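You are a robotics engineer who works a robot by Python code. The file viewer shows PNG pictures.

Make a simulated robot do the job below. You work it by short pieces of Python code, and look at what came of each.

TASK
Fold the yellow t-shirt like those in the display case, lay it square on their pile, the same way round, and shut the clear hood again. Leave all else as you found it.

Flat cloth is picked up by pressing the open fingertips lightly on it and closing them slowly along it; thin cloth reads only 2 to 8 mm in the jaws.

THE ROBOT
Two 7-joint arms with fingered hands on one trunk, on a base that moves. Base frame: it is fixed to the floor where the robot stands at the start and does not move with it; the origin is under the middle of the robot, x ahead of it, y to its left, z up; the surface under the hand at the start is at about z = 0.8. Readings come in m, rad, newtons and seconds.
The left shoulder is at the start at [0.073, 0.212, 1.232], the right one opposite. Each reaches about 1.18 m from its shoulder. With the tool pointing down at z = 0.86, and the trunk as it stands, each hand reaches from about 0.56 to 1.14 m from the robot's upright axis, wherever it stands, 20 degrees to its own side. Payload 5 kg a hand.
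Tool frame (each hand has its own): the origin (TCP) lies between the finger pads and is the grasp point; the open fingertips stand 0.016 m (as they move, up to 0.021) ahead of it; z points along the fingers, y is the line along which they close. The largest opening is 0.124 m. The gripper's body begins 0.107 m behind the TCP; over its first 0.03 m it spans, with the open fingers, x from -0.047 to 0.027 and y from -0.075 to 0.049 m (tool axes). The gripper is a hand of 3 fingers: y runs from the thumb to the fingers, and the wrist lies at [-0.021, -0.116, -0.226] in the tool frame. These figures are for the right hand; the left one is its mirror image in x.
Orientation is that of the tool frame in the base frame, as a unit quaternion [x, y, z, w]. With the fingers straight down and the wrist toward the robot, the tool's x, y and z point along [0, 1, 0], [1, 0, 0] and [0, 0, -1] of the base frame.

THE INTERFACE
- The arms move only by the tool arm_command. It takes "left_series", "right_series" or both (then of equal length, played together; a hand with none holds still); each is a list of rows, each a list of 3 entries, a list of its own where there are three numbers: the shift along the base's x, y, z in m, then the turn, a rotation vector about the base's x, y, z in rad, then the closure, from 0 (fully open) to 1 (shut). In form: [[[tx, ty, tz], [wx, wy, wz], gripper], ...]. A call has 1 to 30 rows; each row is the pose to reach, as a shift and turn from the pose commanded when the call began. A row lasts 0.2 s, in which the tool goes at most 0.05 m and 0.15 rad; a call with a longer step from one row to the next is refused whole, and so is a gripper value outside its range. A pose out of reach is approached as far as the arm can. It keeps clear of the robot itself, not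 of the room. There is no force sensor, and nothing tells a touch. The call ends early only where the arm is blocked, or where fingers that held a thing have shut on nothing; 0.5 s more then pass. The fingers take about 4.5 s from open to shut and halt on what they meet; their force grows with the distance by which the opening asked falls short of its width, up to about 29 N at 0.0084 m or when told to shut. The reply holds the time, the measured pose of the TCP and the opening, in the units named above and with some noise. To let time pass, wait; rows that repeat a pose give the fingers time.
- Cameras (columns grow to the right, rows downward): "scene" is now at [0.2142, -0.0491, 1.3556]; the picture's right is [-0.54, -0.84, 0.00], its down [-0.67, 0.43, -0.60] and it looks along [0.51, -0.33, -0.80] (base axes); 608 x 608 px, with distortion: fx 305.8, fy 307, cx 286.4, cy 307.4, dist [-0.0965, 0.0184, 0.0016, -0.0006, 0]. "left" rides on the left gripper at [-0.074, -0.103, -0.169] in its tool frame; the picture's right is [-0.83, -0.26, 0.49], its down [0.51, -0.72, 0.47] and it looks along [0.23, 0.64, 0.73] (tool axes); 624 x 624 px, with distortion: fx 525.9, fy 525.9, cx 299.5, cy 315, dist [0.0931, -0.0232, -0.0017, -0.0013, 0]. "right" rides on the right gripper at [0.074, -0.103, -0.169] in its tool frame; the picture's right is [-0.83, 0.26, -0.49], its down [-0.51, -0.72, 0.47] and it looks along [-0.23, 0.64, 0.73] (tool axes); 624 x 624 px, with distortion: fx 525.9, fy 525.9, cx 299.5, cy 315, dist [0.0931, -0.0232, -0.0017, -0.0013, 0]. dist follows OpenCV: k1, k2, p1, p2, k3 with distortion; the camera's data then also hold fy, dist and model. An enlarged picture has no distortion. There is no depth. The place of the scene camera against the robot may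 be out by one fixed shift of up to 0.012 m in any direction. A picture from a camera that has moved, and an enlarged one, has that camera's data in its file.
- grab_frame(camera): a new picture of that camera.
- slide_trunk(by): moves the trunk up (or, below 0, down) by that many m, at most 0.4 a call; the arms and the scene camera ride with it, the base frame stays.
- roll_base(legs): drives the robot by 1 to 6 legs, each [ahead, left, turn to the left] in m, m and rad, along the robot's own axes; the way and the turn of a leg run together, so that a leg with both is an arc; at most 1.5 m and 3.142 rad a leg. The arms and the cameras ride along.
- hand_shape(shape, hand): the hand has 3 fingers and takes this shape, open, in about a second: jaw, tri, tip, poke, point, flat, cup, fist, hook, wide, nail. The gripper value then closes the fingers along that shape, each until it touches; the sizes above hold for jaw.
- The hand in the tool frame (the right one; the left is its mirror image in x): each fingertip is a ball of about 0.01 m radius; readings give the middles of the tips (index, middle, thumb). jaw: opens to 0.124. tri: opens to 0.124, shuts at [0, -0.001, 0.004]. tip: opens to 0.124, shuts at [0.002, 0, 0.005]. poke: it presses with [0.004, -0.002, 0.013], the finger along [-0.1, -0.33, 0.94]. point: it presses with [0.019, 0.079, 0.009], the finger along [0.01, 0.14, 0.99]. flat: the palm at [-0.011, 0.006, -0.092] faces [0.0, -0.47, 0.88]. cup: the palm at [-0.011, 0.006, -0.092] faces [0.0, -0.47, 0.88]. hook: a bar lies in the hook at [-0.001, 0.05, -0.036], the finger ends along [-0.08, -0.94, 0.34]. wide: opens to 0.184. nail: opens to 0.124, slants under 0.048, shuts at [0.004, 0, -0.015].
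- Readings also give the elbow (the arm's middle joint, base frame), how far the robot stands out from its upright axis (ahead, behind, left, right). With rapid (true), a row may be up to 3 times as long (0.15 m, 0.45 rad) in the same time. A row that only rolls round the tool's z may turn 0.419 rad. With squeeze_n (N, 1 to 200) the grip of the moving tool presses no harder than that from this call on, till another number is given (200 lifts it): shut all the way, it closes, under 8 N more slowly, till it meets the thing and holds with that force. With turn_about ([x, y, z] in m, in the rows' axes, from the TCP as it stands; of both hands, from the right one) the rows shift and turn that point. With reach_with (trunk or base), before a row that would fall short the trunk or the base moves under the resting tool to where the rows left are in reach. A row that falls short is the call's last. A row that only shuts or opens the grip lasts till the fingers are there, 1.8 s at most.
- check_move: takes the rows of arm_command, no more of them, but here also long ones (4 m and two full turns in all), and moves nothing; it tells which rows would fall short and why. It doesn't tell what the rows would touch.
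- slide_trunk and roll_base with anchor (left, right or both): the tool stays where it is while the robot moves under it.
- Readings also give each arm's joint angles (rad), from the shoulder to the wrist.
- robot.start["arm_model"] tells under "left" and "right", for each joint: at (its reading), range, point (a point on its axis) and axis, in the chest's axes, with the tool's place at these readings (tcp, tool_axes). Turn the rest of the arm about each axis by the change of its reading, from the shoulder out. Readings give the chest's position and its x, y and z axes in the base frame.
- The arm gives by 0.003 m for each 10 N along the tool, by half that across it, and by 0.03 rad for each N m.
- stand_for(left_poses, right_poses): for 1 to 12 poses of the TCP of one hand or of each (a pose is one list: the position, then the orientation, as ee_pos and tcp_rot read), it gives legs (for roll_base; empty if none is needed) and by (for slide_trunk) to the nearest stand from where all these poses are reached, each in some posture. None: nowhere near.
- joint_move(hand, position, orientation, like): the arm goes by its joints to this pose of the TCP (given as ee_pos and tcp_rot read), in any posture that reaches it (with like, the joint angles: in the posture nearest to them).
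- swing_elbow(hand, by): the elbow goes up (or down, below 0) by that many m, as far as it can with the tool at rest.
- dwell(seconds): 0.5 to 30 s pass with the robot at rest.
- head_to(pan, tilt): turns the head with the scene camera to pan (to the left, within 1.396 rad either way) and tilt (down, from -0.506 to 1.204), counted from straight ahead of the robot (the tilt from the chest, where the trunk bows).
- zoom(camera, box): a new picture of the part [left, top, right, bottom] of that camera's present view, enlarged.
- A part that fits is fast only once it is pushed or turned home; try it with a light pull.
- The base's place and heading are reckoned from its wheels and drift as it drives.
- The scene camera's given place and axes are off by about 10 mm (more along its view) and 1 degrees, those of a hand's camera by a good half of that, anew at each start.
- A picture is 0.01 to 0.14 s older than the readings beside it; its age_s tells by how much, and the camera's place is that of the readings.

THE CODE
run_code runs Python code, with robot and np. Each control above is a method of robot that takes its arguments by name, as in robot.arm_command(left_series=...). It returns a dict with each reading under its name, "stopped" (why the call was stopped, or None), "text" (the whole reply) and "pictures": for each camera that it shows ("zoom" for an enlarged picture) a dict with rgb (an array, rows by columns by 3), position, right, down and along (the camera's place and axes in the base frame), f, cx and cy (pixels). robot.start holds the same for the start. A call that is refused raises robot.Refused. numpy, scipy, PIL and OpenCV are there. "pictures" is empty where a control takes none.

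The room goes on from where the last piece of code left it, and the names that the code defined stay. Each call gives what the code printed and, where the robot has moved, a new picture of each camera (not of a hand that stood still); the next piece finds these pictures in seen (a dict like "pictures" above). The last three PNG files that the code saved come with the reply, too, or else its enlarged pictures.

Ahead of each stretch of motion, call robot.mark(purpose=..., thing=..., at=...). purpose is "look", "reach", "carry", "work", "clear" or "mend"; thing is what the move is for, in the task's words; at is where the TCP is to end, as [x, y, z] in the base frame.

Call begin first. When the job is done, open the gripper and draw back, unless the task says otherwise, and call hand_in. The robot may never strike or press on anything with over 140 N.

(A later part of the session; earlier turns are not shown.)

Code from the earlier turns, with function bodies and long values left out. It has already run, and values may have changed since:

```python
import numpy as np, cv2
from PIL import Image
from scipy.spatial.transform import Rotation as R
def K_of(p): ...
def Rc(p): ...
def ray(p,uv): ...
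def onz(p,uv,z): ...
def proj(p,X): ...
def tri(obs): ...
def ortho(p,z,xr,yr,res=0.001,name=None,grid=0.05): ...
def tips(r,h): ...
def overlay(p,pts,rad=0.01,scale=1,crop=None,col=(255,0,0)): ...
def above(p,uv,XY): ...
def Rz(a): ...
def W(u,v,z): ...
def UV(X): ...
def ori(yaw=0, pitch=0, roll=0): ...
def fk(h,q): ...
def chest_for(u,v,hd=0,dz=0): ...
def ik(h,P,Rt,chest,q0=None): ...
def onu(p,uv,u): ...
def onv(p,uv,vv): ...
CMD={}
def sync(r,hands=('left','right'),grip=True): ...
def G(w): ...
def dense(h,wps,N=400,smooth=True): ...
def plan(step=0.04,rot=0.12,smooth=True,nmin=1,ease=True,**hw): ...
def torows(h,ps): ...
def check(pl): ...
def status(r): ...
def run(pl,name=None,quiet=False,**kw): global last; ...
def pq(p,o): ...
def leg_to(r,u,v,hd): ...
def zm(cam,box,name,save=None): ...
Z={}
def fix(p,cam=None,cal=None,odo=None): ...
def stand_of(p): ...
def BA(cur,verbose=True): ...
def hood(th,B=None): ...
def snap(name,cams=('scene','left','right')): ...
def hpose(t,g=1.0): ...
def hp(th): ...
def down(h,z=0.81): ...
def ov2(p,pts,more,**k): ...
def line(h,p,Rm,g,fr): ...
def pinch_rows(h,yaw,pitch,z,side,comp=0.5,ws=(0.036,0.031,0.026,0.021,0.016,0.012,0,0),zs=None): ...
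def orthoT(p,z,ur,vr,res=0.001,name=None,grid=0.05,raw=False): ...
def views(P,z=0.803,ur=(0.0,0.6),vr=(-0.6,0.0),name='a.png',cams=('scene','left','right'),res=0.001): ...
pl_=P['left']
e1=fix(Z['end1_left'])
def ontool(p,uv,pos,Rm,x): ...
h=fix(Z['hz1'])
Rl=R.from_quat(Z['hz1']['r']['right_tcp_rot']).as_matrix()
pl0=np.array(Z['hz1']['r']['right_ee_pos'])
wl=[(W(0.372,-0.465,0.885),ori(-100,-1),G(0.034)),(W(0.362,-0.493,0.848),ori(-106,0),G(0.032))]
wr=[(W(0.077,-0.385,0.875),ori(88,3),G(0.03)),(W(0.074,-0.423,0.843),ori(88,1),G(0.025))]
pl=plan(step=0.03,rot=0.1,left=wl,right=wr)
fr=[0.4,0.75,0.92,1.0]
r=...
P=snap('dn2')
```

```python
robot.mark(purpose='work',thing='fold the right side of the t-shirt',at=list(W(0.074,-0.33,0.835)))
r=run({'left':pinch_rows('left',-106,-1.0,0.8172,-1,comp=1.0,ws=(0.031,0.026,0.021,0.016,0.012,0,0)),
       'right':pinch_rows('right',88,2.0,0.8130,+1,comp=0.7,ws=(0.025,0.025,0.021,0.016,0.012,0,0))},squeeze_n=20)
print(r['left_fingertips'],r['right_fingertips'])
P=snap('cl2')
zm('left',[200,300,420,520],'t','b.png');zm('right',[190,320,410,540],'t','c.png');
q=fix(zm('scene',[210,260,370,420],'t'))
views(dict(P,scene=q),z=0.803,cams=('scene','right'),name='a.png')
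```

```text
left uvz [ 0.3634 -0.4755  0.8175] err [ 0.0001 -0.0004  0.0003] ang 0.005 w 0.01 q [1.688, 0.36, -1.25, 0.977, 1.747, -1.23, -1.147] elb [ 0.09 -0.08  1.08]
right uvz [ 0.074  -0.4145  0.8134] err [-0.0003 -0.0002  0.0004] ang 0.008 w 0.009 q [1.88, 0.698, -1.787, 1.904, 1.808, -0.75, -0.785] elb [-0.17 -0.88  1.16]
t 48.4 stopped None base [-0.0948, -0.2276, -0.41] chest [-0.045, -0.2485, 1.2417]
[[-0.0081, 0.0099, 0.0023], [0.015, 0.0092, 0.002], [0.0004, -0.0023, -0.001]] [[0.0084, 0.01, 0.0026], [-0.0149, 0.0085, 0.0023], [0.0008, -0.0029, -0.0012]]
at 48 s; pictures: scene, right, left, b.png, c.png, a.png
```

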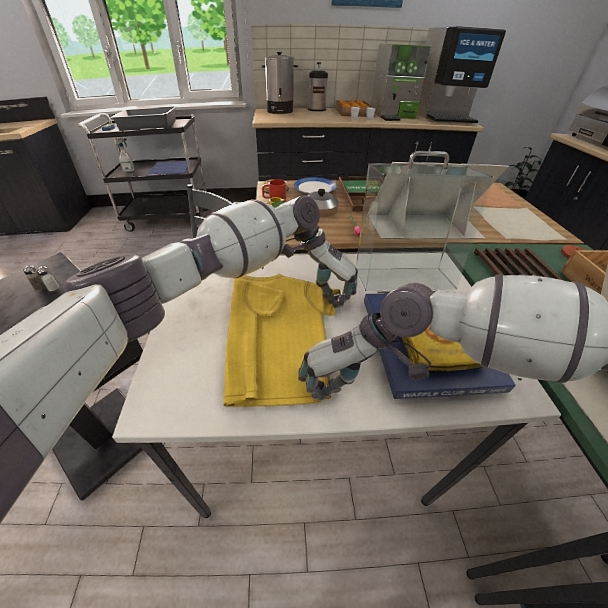

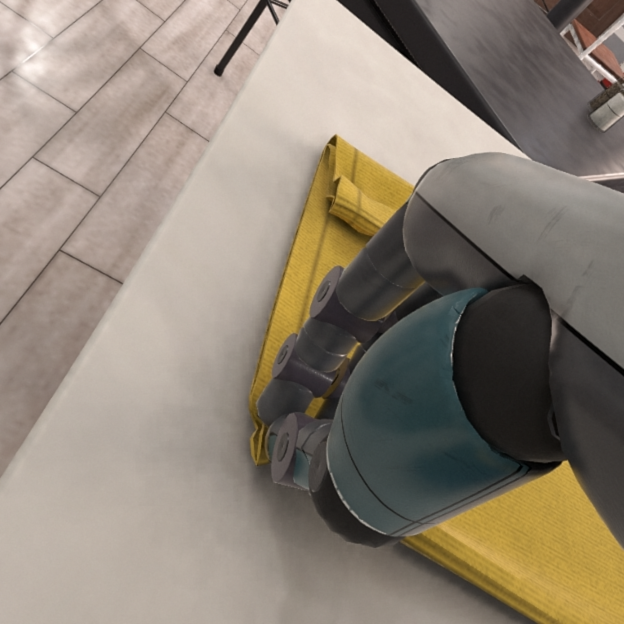

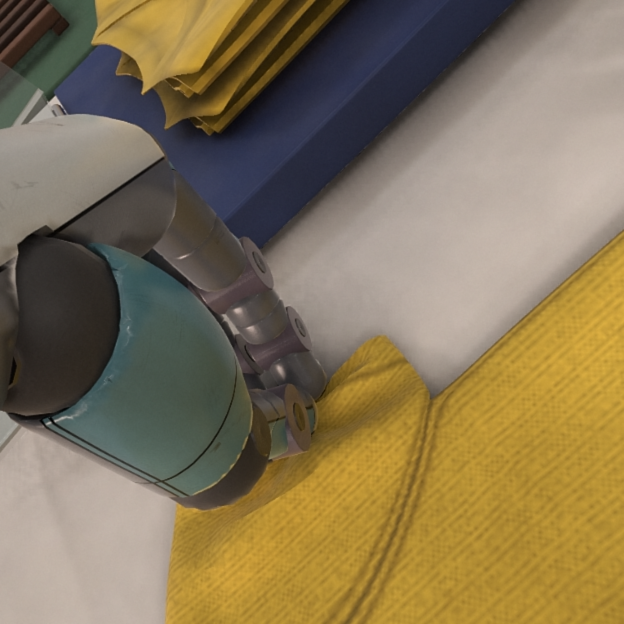

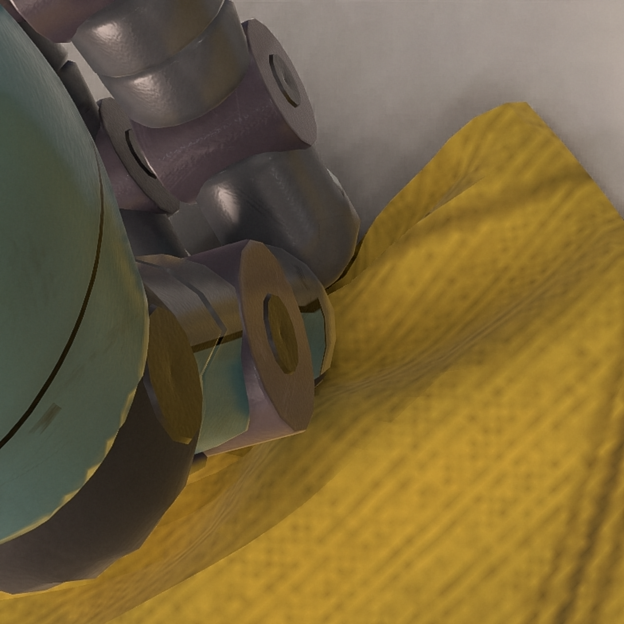

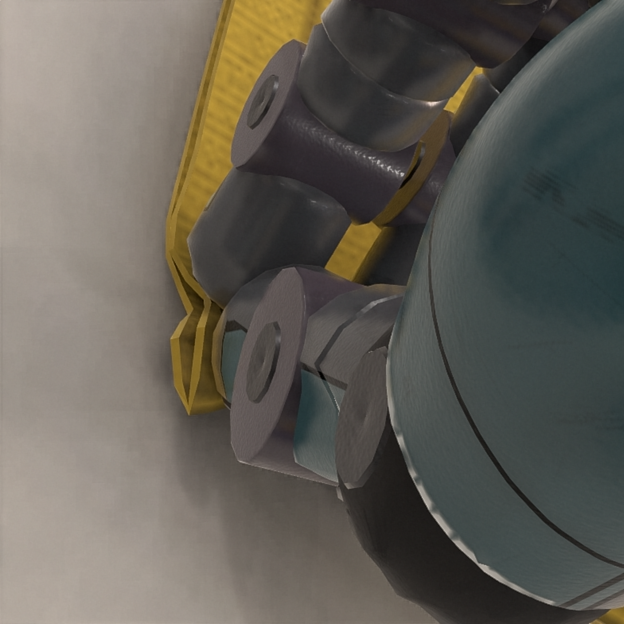

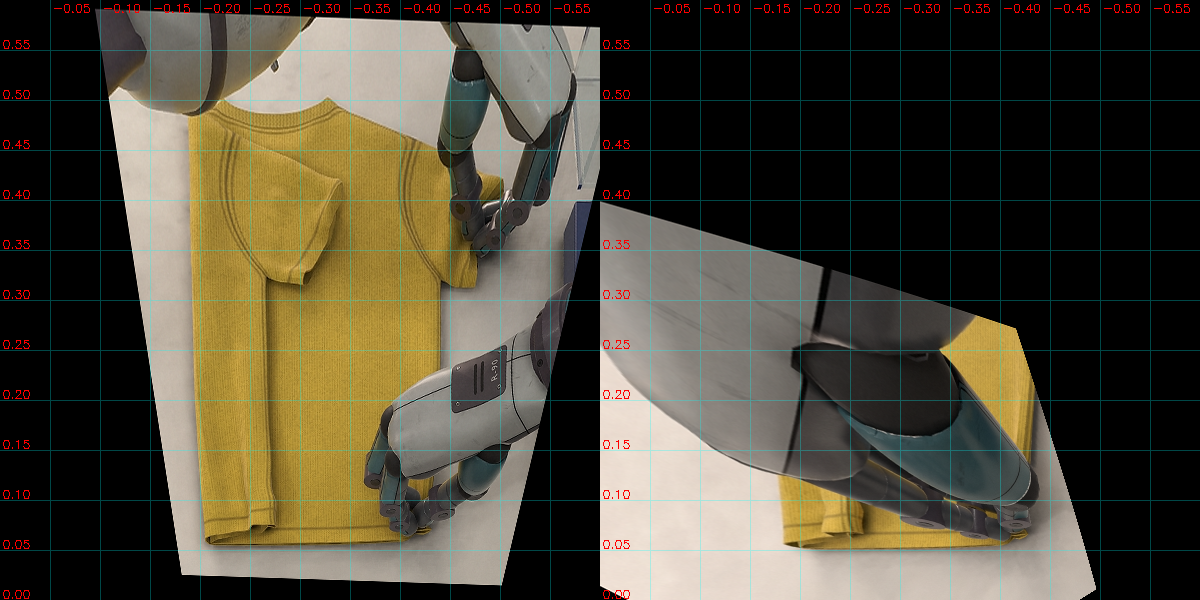

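```python
wl=[(W(0.364,-0.466,0.843),ori(-103,2),1),(W(0.366,-0.425,0.885),ori(-97,8),1),(W(0.367,-0.365,0.912),ori(-90,14),1)]
wr=[(W(0.074,-0.409,0.829),ori(88,-2),1),(W(0.074,-0.390,0.847),ori(88,-9),1),(W(0.074,-0.362,0.858),ori(88,-16),1)]
pl=plan(step=0.022,rot=0.08,left=wl,right=wr); check(pl)
r=run(pl)
P=snap('apex2')
zm('scene',[210,250,380,420],'t','a.png');
```

```text
8 rows; every row is in reach
left fingertips at the last pose, as now bent (base frame): [[0.726, -0.448, 0.911], [0.75, -0.45, 0.912], [0.736, -0.436, 0.912]]
right fingertips at the last pose, as now bent (base frame): [[0.441, -0.377, 0.852], [0.463, -0.382, 0.853], [0.446, -0.39, 0.858]]
STOPPED time: 50.3
left_ee_pos: [0.7287, -0.4754, 0.8984]
left_tcp_rot: [0.989, -0.117, -0.01, 0.092]
left_gripper_width: 0.0
left_shape: jaw
left_fingertips: [[-0.0089, 0.0078, 0.0062], [0.0144, 0.0048, 0.0041], [0.0017, -0.0066, 0.0035]]
left_joint angles: [1.635, 0.609, -1.121, 1.25, 1.848, -1.117, -0.984]
left_elbow: [0.5039, 0.0141, 1.0799]
right_ee_pos: [0.4438, -0.4054, 0.8515]
right_tcp_rot: [0.101, 0.989, -0.104, -0.01]
right_gripper_width: 0.0
right_shape: jaw
right_fingertips: [[0.0092, 0.0074, 0.0052], [-0.0156, 0.005, 0.0038], [-0.0011, -0.0064, 0.003]]
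right_joint angles: [2.049, 0.529, -1.864, 1.939, 1.639, -0.894, -0.436]
right_elbow: [0.1969, -0.8149, 1.2199]
left joints allow a turn about the tool's z of: [2.094, -3.665]
right joints allow a turn about the tool's z of: [2.967, -2.793]
trunk travel left (down, up): [-0.427, 0.136]
robot x, y, heading: [-0.0948, -0.2277, -0.41]
stands out: [0.91, 0.26, 0.55, 0.51]
chest position: [-0.0447, -0.2492, 1.2421]
chest axes: [[0.812, -0.3522, -0.4654], [0.3983, 0.9172, 0.0008], [0.4266, -0.1861, 0.8851]]
head pan, tilt: [0.201, 0.749]
stopped in row 6 (right hand): the held thing left the tool; the commanded pose is now the measured one
left uvz [ 0.3662 -0.4025  0.8984] err [0. 0. 0.] ang 0.000 w 0.0 q [1.635, 0.609, -1.121, 1.25, 1.848, -1.117, -0.984] elb [0.06 0.04 1.08]
right uvz [ 0.0736 -0.3805  0.8515] err [0. 0. 0.] ang 0.000 w 0.0 q [2.049, 0.529, -1.864, 1.939, 1.639, -0.894, -0.436] elb [-0.1  -0.83  1.22]
t 50.3 stopped stopped in row 6 (right hand): the held thing left the tool; the commanded pose is now the measured one base [-0.0948, -0.2277, -0.41] chest [-0.0447, -0.2492, 1.2421]
at 50 s; pictures: scene, right, left, a.png
```

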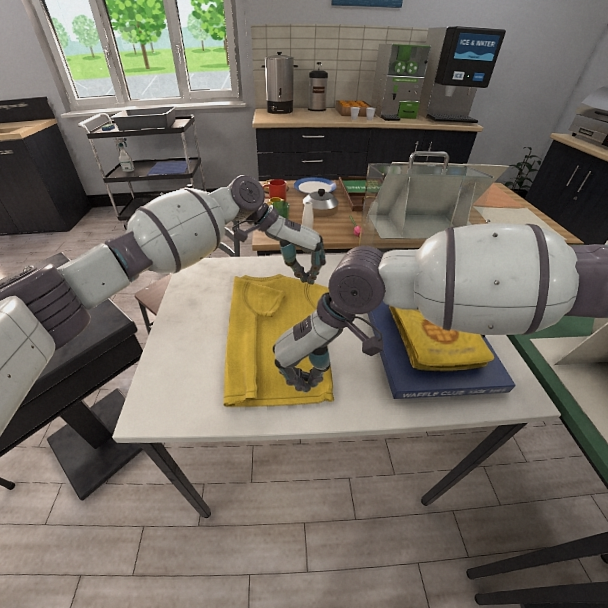

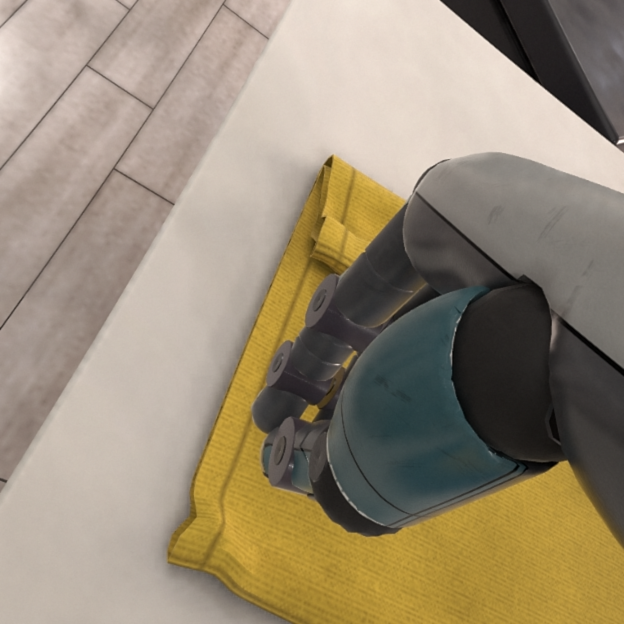

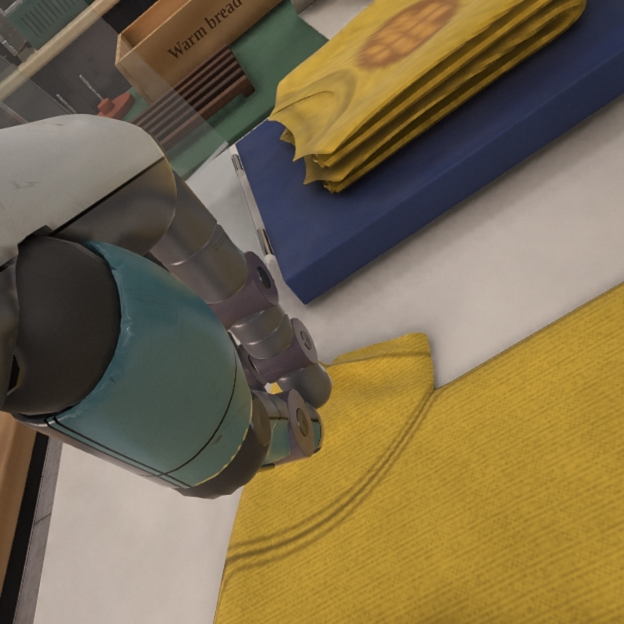

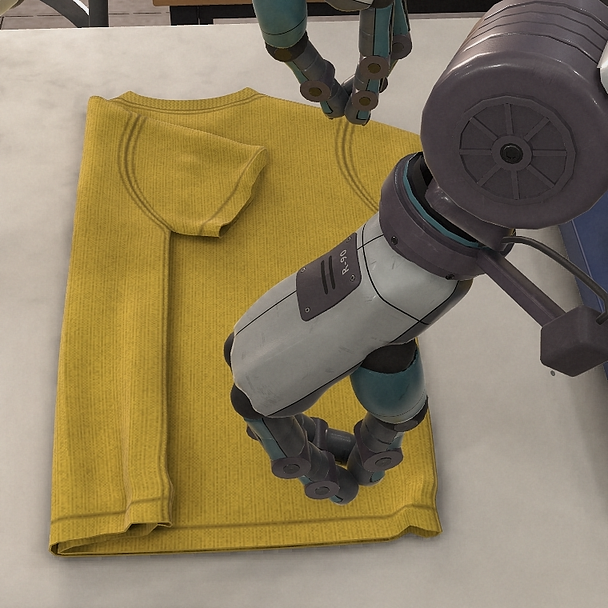

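```python
CMD['left'][2]=1;CMD['right'][2]=1
robot.mark(purpose='mend',thing='right side of the yellow t-shirt',at=list(W(0.074,-0.405,0.815)))
wl=[(W(0.372,-0.44,0.885),ori(-100,5),G(0.025)),(W(0.376,-0.475,0.848),ori(-106,0),G(0.046))]
wr=[(W(0.074,-0.395,0.85),ori(88,-5),G(0.016)),(W(0.076,-0.405,0.840),ori(88,0),G(0.031))]
pl=plan(step=0.02,rot=0.06,left=wl,right=wr,nmin=7)
r=run(pl)
P=snap('hov3')
Image.fromarray(np.hstack([ov2(P['left'],[],down('left',0.805)),ov2(P['right'],[],down('right',0.802))])).save('a.png')
q=fix(zm('scene',[290,250,390,350],'t','b.png'))
print(UV(tips(r,'left')),UV(tips(r,'right')))
```

```text
left uvz [ 0.3756 -0.4735  0.8484] err [-0.0004  0.0015  0.0004] ang 0.003 w 0.0423 q [1.719, 0.356, -1.23, 0.948, 1.778, -1.265, -1.161] elb [ 0.09 -0.08  1.09]
right uvz [ 0.0759 -0.4042  0.8402] err [-0.0001  0.0008  0.0002] ang 0.008 w 0.0318 q [1.929, 0.672, -1.78, 1.929, 1.772, -0.794, -0.691] elb [-0.15 -0.87  1.18]
t 52.7 stopped None base [-0.0948, -0.2275, -0.41] chest [-0.0446, -0.2478, 1.2414]
[[ 0.3593 -0.5026  0.8437]
 [ 0.383  -0.5084  0.8429]
 [ 0.385  -0.4421  0.8456]] [[ 0.0674 -0.3792  0.8365]
 [ 0.0921 -0.3794  0.8348]
 [ 0.0749 -0.4302  0.8368]]
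at 53 s; pictures: scene, right, left, a.png, b.png
```

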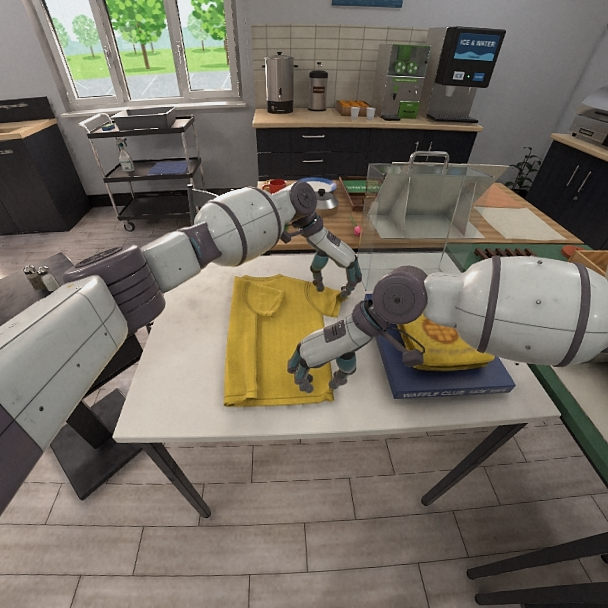

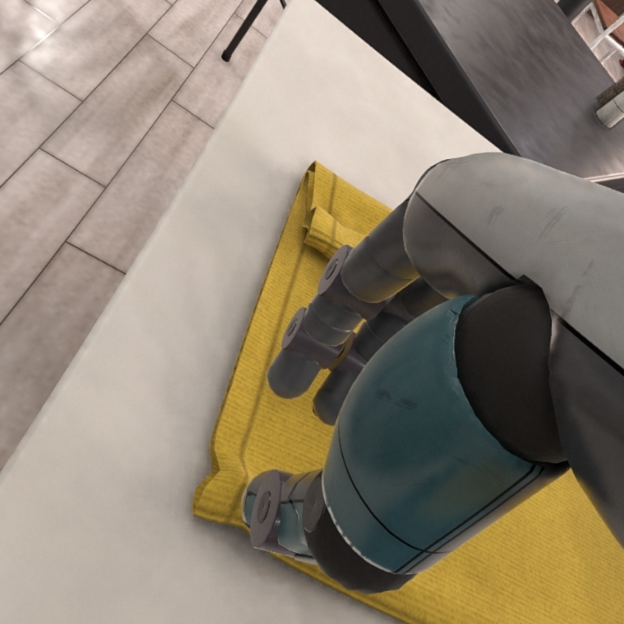

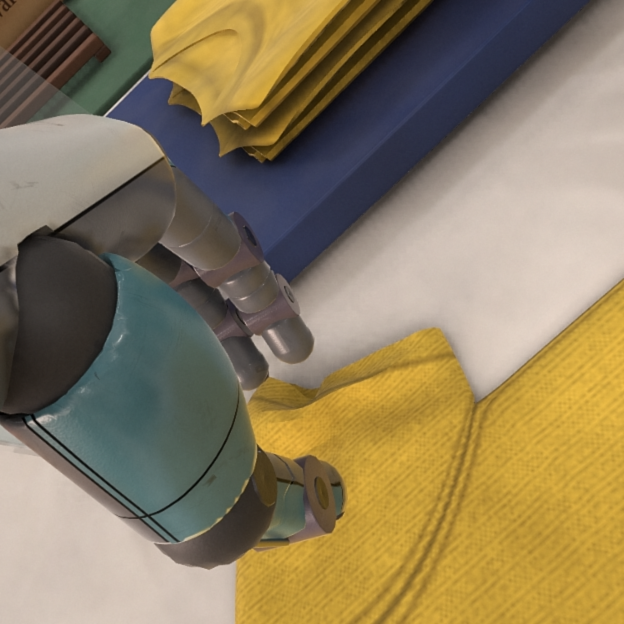

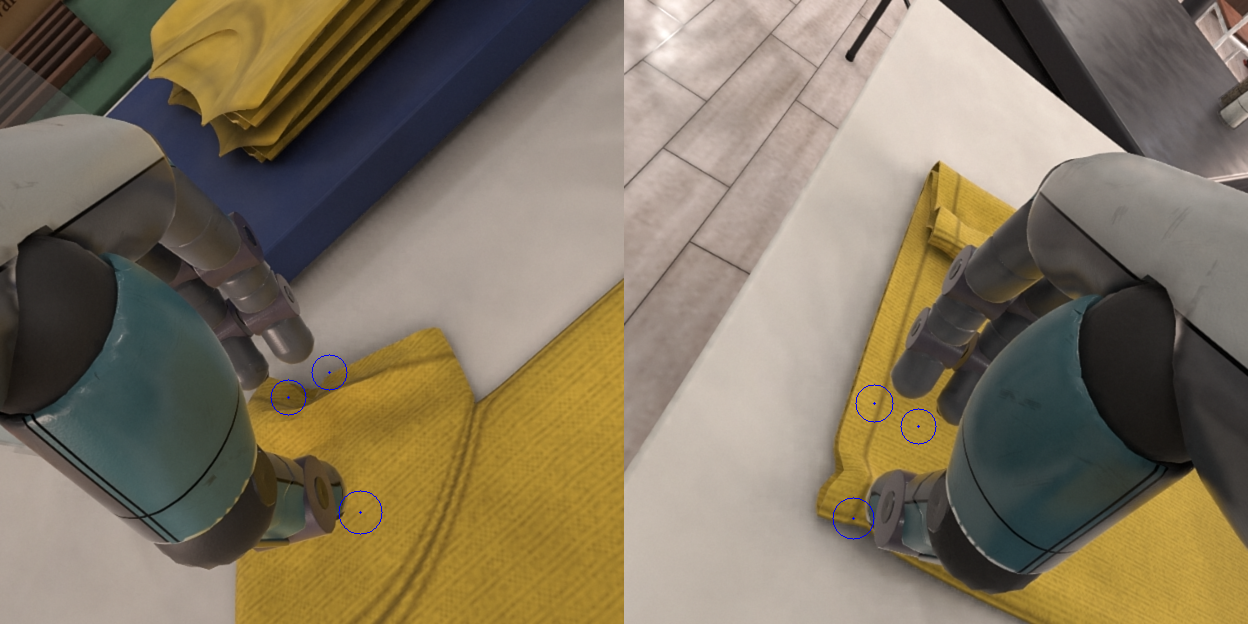

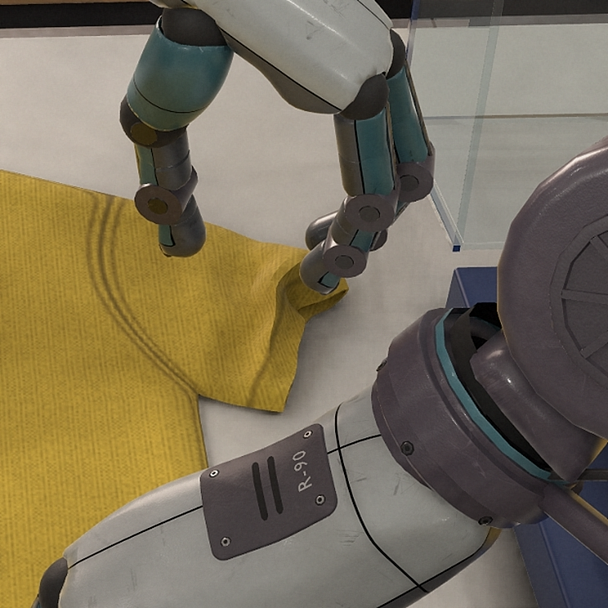

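```python
fr=[0.4,0.75,0.92,1.0]
r=run({'left':line('left',W(0.379,-0.467,0.8168),ori(-106,0),G(0.043),fr),'right':line('right',W(0.076,-0.4035,0.8132),ori(88,1),G(0.027),fr)})
print(r['left_fingertips'],r['right_fingertips'])
r=run({'left':pinch_rows('left',-106,0,0.8165,-1,comp=0.6,ws=(0.043,0.038,0.033,0.028,0.023,0.018,0.013,0,0)),
       'right':pinch_rows('right',88,1,0.8128,+1,comp=0.3,ws=(0.027,0.027,0.027,0.027,0.023,0.018,0.013,0,0))},squeeze_n=28)
print(r['left_fingertips'],r['right_fingertips'])
P=snap('cl3')
zm('left',[200,300,420,520],'t','b.png');zm('right',[190,320,410,540],'t','c.png');
zm('scene',[290,250,390,350],'t','a.png');
```

```text
left uvz [ 0.3783 -0.466   0.8204] err [-0.0007  0.001   0.0036] ang 0.010 w 0.045 q [1.688, 0.349, -1.218, 0.911, 1.773, -1.253, -1.21] elb [ 0.09 -0.08  1.08]
right uvz [ 0.0757 -0.4018  0.8148] err [-0.0003  0.0017  0.0016] ang 0.006 w 0.0283 q [1.894, 0.667, -1.794, 1.906, 1.77, -0.756, -0.726] elb [-0.15 -0.87  1.16]
t 54.0 stopped None base [-0.0948, -0.2276, -0.41] chest [-0.0455, -0.2479, 1.241]
[[-0.0077, 0.0324, 0.0048], [0.0167, 0.0315, 0.0056], [0.0004, -0.0328, 0.0027]] [[0.0088, 0.0231, 0.0057], [-0.014, 0.0234, 0.0052], [-0.001, -0.0242, 0.0029]]
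left uvz [ 0.3827 -0.4542  0.8196] err [0.0002 0.0004 0.0031] ang 0.007 w 0.0075 q [1.686, 0.361, -1.211, 0.909, 1.773, -1.264, -1.22] elb [ 0.09 -0.08  1.08]
right uvz [ 0.0757 -0.3986  0.8138] err [-0.0004  0.0009  0.001 ] ang 0.005 w 0.0097 q [1.894, 0.66, -1.796, 1.904, 1.765, -0.756, -0.717] elb [-0.15 -0.87  1.16]
t 56.3 stopped None base [-0.0948, -0.2276, -0.41] chest [-0.0453, -0.2482, 1.2409]
[[-0.0096, 0.0134, 0.0036], [0.015, 0.0091, 0.0022], [-0.0015, -0.0047, 0.0]] [[0.0084, 0.0116, 0.0038], [-0.015, 0.0088, 0.0017], [0.0011, -0.0054, 0.0007]]
at 56 s; pictures: scene, right, left, b.png, c.png, a.png
```

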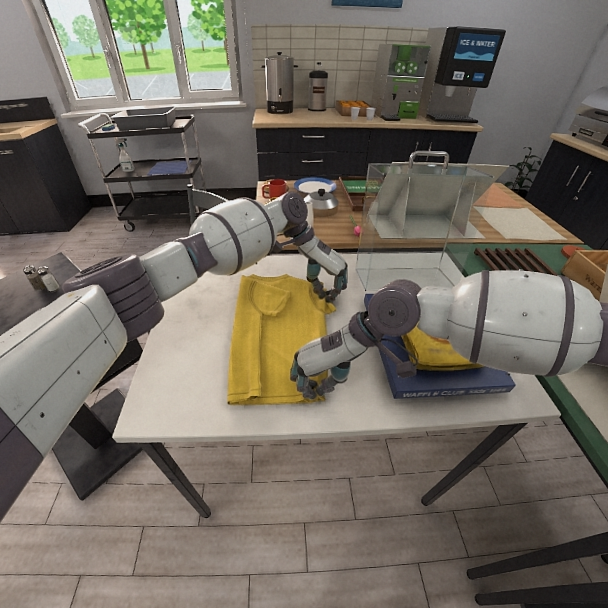

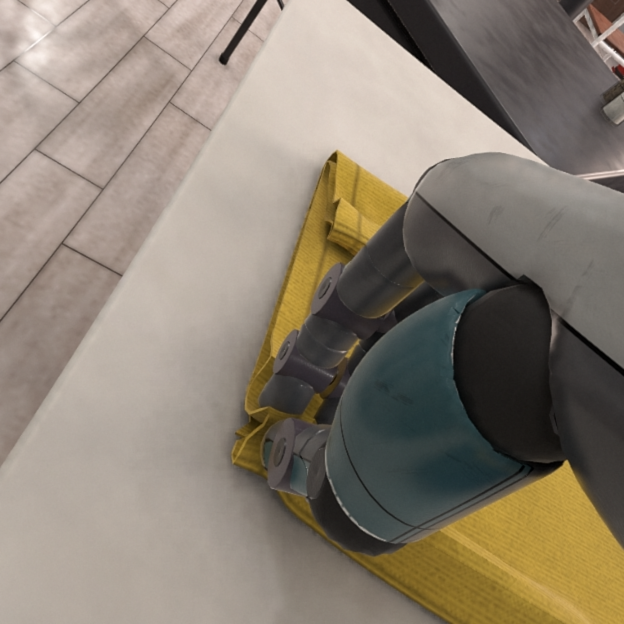

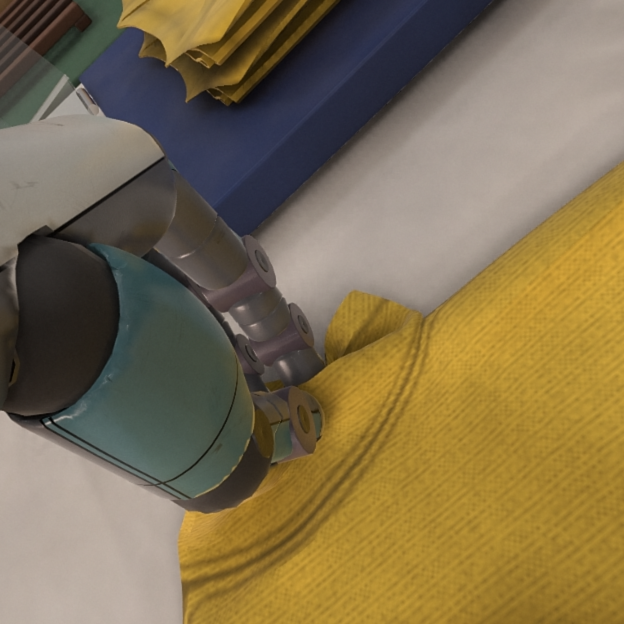

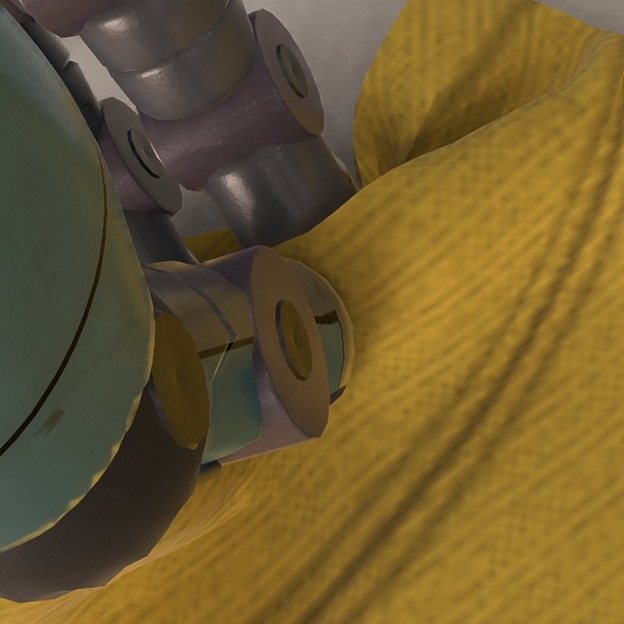

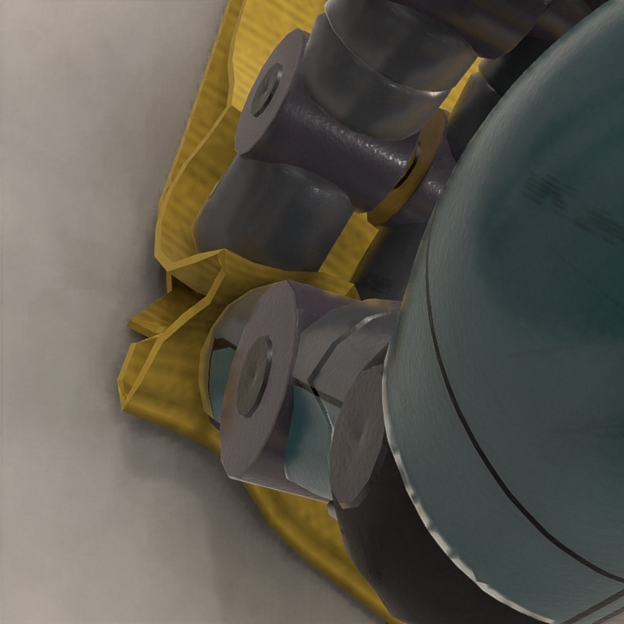

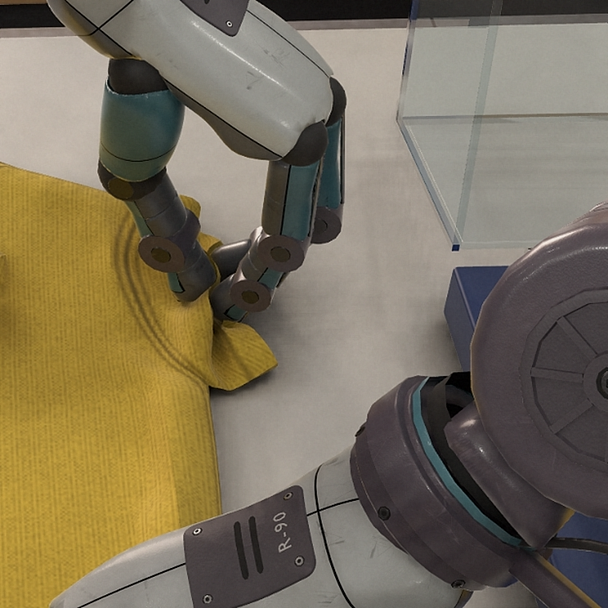

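```python
q=fix(zm('scene',[205,255,365,415],'t'))
views(dict(P,scene=q),z=0.803,cams=('scene','left'),name='a.png')
```

```text
at 56 s; pictures: a.png
```

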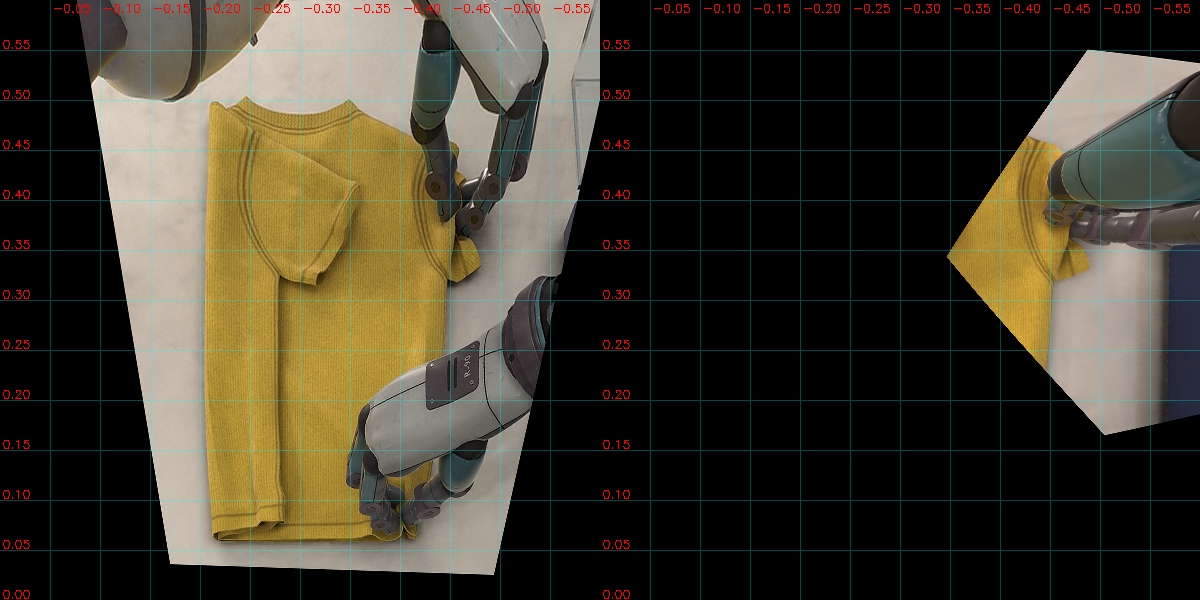

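```python
robot.mark(purpose='work',thing='fold the right side of the t-shirt',at=list(W(0.076,-0.338,0.83)))
wl=[(W(0.383,-0.447,0.843),ori(-103,1),1),(W(0.383,-0.42,0.872),ori(-99,4),1),(W(0.382,-0.378,0.888),ori(-94,7),1),(W(0.381,-0.335,0.870),ori(-90,8),1),(W(0.380,-0.303,0.843),ori(-88,6),1)]
wr=[(W(0.076,-0.396,0.826),ori(88,0),1),(W(0.076,-0.384,0.838),ori(88,-2),1),(W(0.076,-0.366,0.845),ori(88,-4),1),(W(0.076,-0.349,0.841),ori(88,-5),1),(W(0.076,-0.338,0.833),ori(88,-4),1)]
pl=plan(step=0.02,rot=0.08,left=wl,right=wr)
r=run(pl)
P=snap('end2')
q=fix(zm('scene',[205,255,365,415],'t','a.png'))
views(dict(P,scene=q),z=0.806,cams=('scene','left'),name='b.png')
```

```text
left uvz [ 0.3792 -0.3019  0.8432] err [-0.0008  0.0011  0.0002] ang 0.006 w 0.0037 q [1.566, 0.724, -1.115, 1.262, 1.806, -1.098, -0.991] elb [0.04 0.1  1.07]
right uvz [ 0.0756 -0.3368  0.8333] err [-0.0004  0.0012  0.0003] ang 0.003 w 0.0043 q [1.962, 0.513, -1.826, 1.911, 1.649, -0.787, -0.482] elb [-0.1  -0.82  1.18]
t 59.2 stopped None base [-0.0948, -0.2276, -0.41] chest [-0.045, -0.2479, 1.2422]
at 59 s; pictures: scene, right, left, a.png, b.png
```

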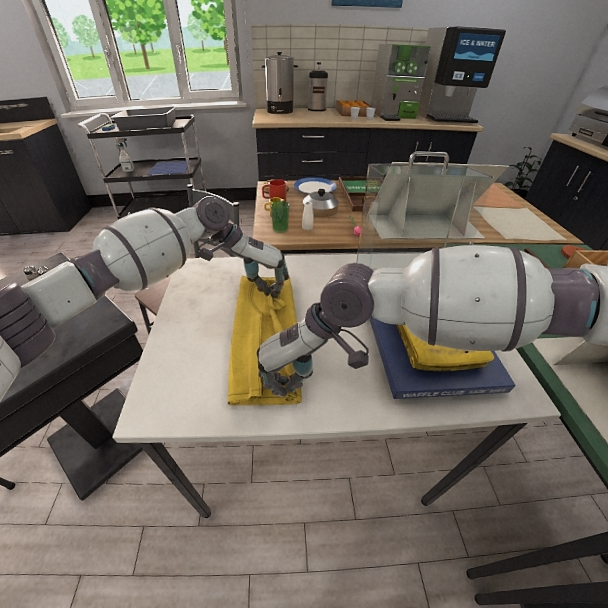

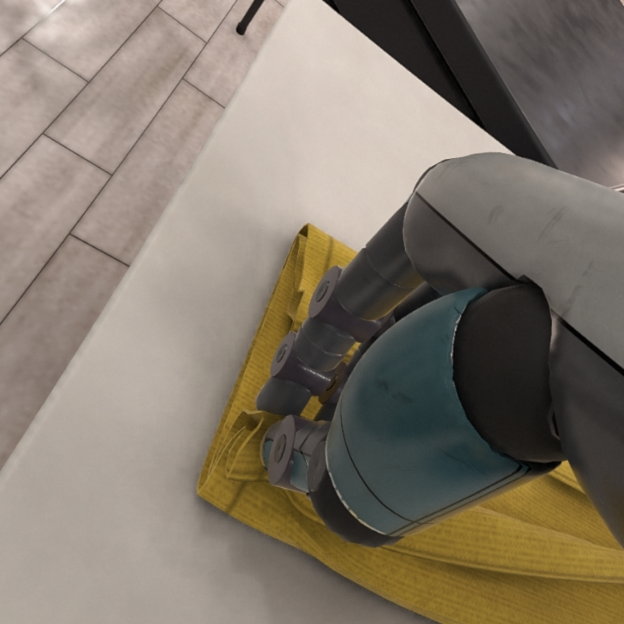

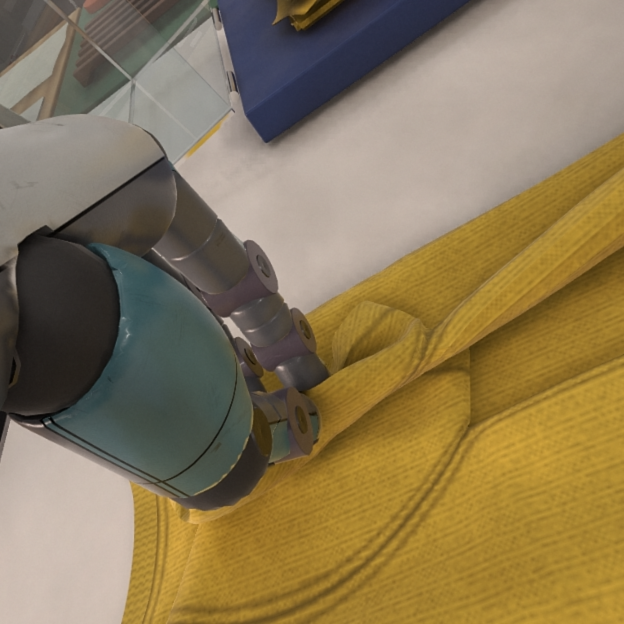

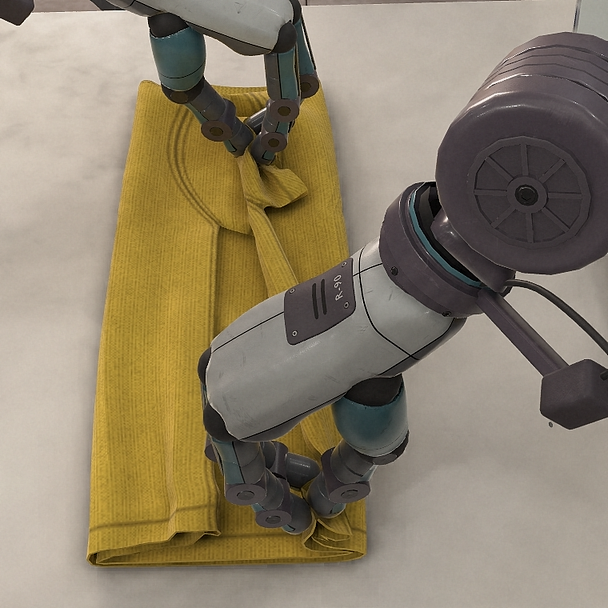

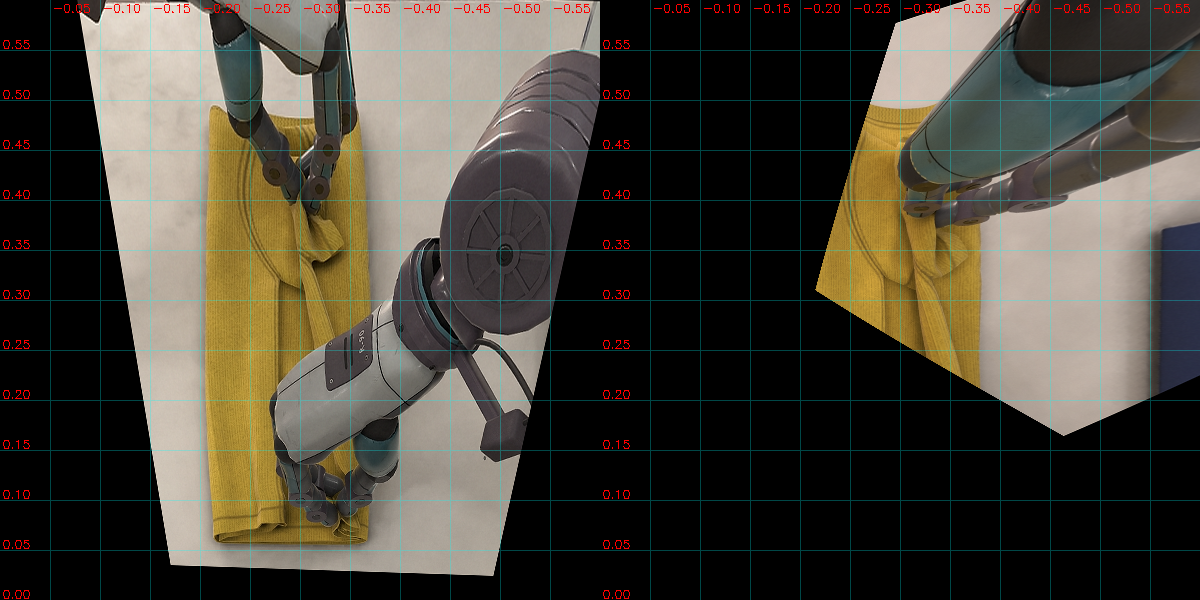

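```python
robot.mark(purpose='work',thing='fold the right side of the t-shirt',at=list(W(0.388,-0.33,0.84)))
wl=[(W(0.383,-0.34,0.868),ori(-90,5),1),(W(0.386,-0.375,0.876),ori(-91,3),1),(W(0.389,-0.400,0.862),ori(-92,2),1),(W(0.389,-0.365,0.856),ori(-91,1),1),(W(0.388,-0.331,0.840),ori(-90,0),1)]
pl=plan(step=0.02,rot=0.08,left=wl)
r=run(pl)
P=snap('end2b')
q=fix(zm('scene',[205,255,365,415],'t','a.png'))
views(dict(P,scene=q),z=0.806,cams=('scene','left'),name='b.png')
```

```text
left uvz [ 0.388  -0.3292  0.8402] err [-0.      0.0018  0.0002] ang 0.005 w 0.0037 q [1.646, 0.644, -1.201, 1.194, 1.745, -1.145, -0.953] elb [0.06 0.06 1.08]
right uvz [ 0.0758 -0.337   0.8333] err [-0.0002  0.001   0.0003] ang 0.006 w 0.0043 q [1.963, 0.513, -1.826, 1.911, 1.651, -0.789, -0.482] elb [-0.1  -0.82  1.18]
t 62.0 stopped None base [-0.0948, -0.2276, -0.41] chest [-0.0448, -0.2481, 1.2417]
at 62 s; pictures: scene, left, a.png, b.png
```

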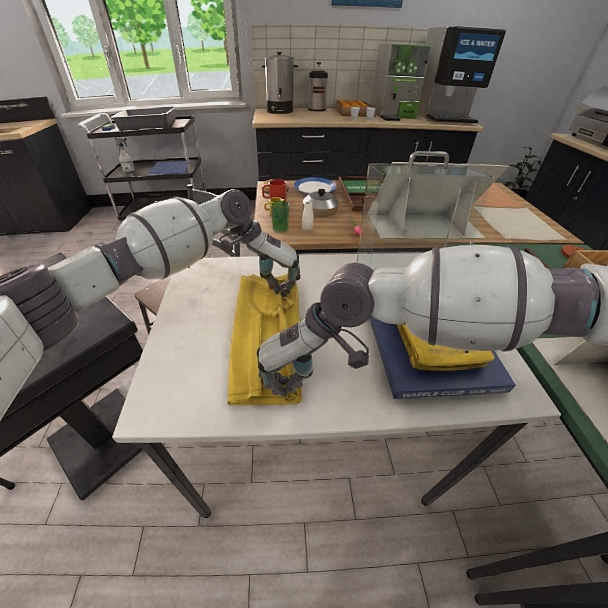

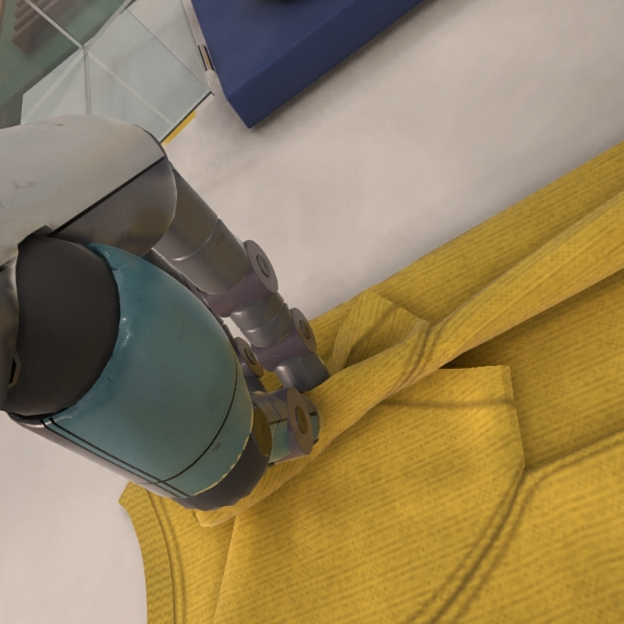

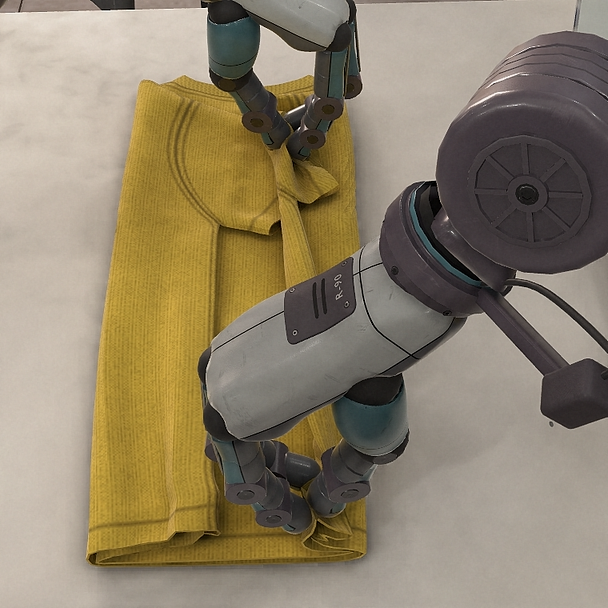

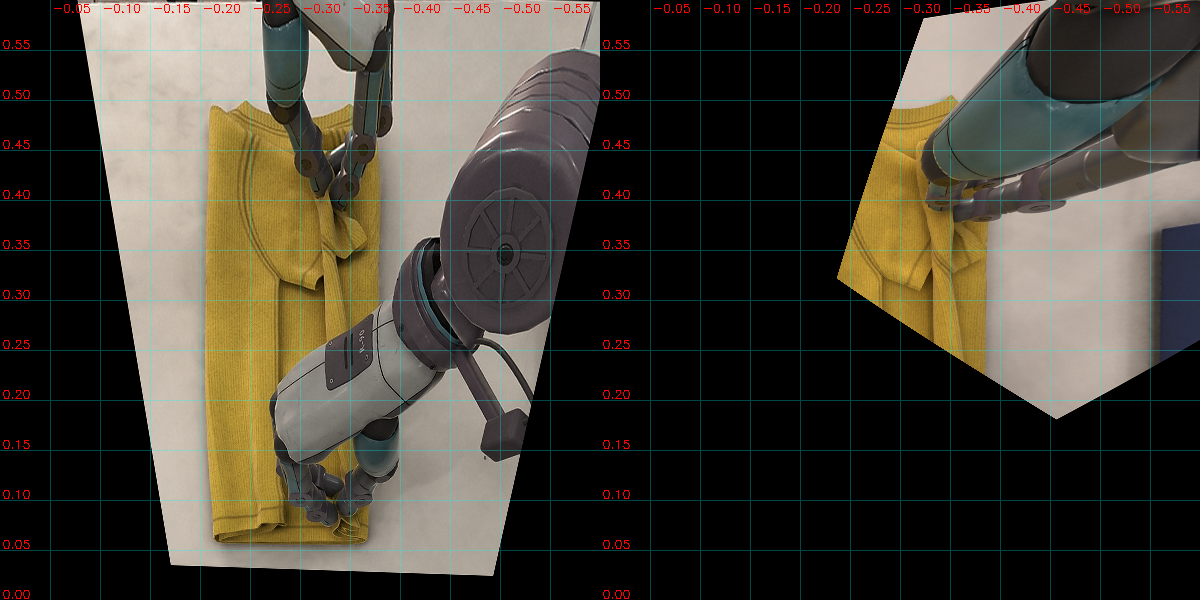

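```python
robot.mark(purpose='work',thing='smooth the folded right side',at=list(W(0.076,-0.275,0.84)))
L=[(W(0.388,-0.327,0.840),ori(-90,-4),G(0.013)),(W(0.388,-0.320,0.841),ori(-90,-8),G(0.02)),(W(0.388,-0.311,0.842),ori(-90,-12),G(0.027)),(W(0.388,-0.30,0.843),ori(-90,-15),G(0.034)),
   (W(0.388,-0.285,0.843),ori(-90,-15),G(0.034)),(W(0.388,-0.27,0.843),ori(-90,-15),G(0.034)),(W(0.388,-0.255,0.843),ori(-90,-15),G(0.034)),(W(0.388,-0.24,0.844),ori(-90,-15),G(0.034)),(W(0.388,-0.225,0.848),ori(-90,-13),G(0.034)),(W(0.385,-0.21,0.862),ori(-88,-10),G(0.034)),(W(0.38,-0.195,0.88),ori(-85,-6),G(0.034))]
Rr=[(W(0.076,-0.335,0.831),ori(88,1),G(0.013)),(W(0.076,-0.330,0.831),ori(88,6),G(0.02)),(W(0.076,-0.323,0.832),ori(88,11),G(0.027)),(W(0.076,-0.315,0.833),ori(88,15),G(0.034)),
   (W(0.076,-0.306,0.833),ori(88,15),G(0.034)),(W(0.076,-0.297,0.833),ori(88,15),G(0.034)),(W(0.076,-0.288,0.833),ori(88,15),G(0.034)),(W(0.076,-0.279,0.834),ori(88,15),G(0.034)),(W(0.076,-0.272,0.839),ori(88,13),G(0.034)),(W(0.074,-0.27,0.853),ori(85,10),G(0.034)),(W(0.07,-0.275,0.87),ori(80,6),G(0.034))]
r=run({'left':L,'right':Rr})
P=snap('rel2')
q=fix(zm('scene',[195,255,355,415],'t','a.png'))
views(dict(P,scene=q),z=0.808,cams=('scene','left'),name='b.png')
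```

```text
left uvz [ 0.3795 -0.1932  0.8806] err [-0.0005  0.0018  0.0006] ang 0.006 w 0.034 q [1.672, 0.859, -1.199, 1.335, 1.723, -1.22, -0.887] elb [0.02 0.15 1.12]
right uvz [ 0.0686 -0.2739  0.8701] err [-0.0014  0.0011  0.0001] ang 0.009 w 0.0302 q [1.981, 0.501, -1.827, 1.99, 1.527, -0.585, -0.201] elb [-0.09 -0.81  1.19]
t 65.3 stopped None base [-0.0948, -0.2276, -0.41] chest [-0.0447, -0.2482, 1.2425]
at 65 s; pictures: scene, right, left, a.png, b.png
```

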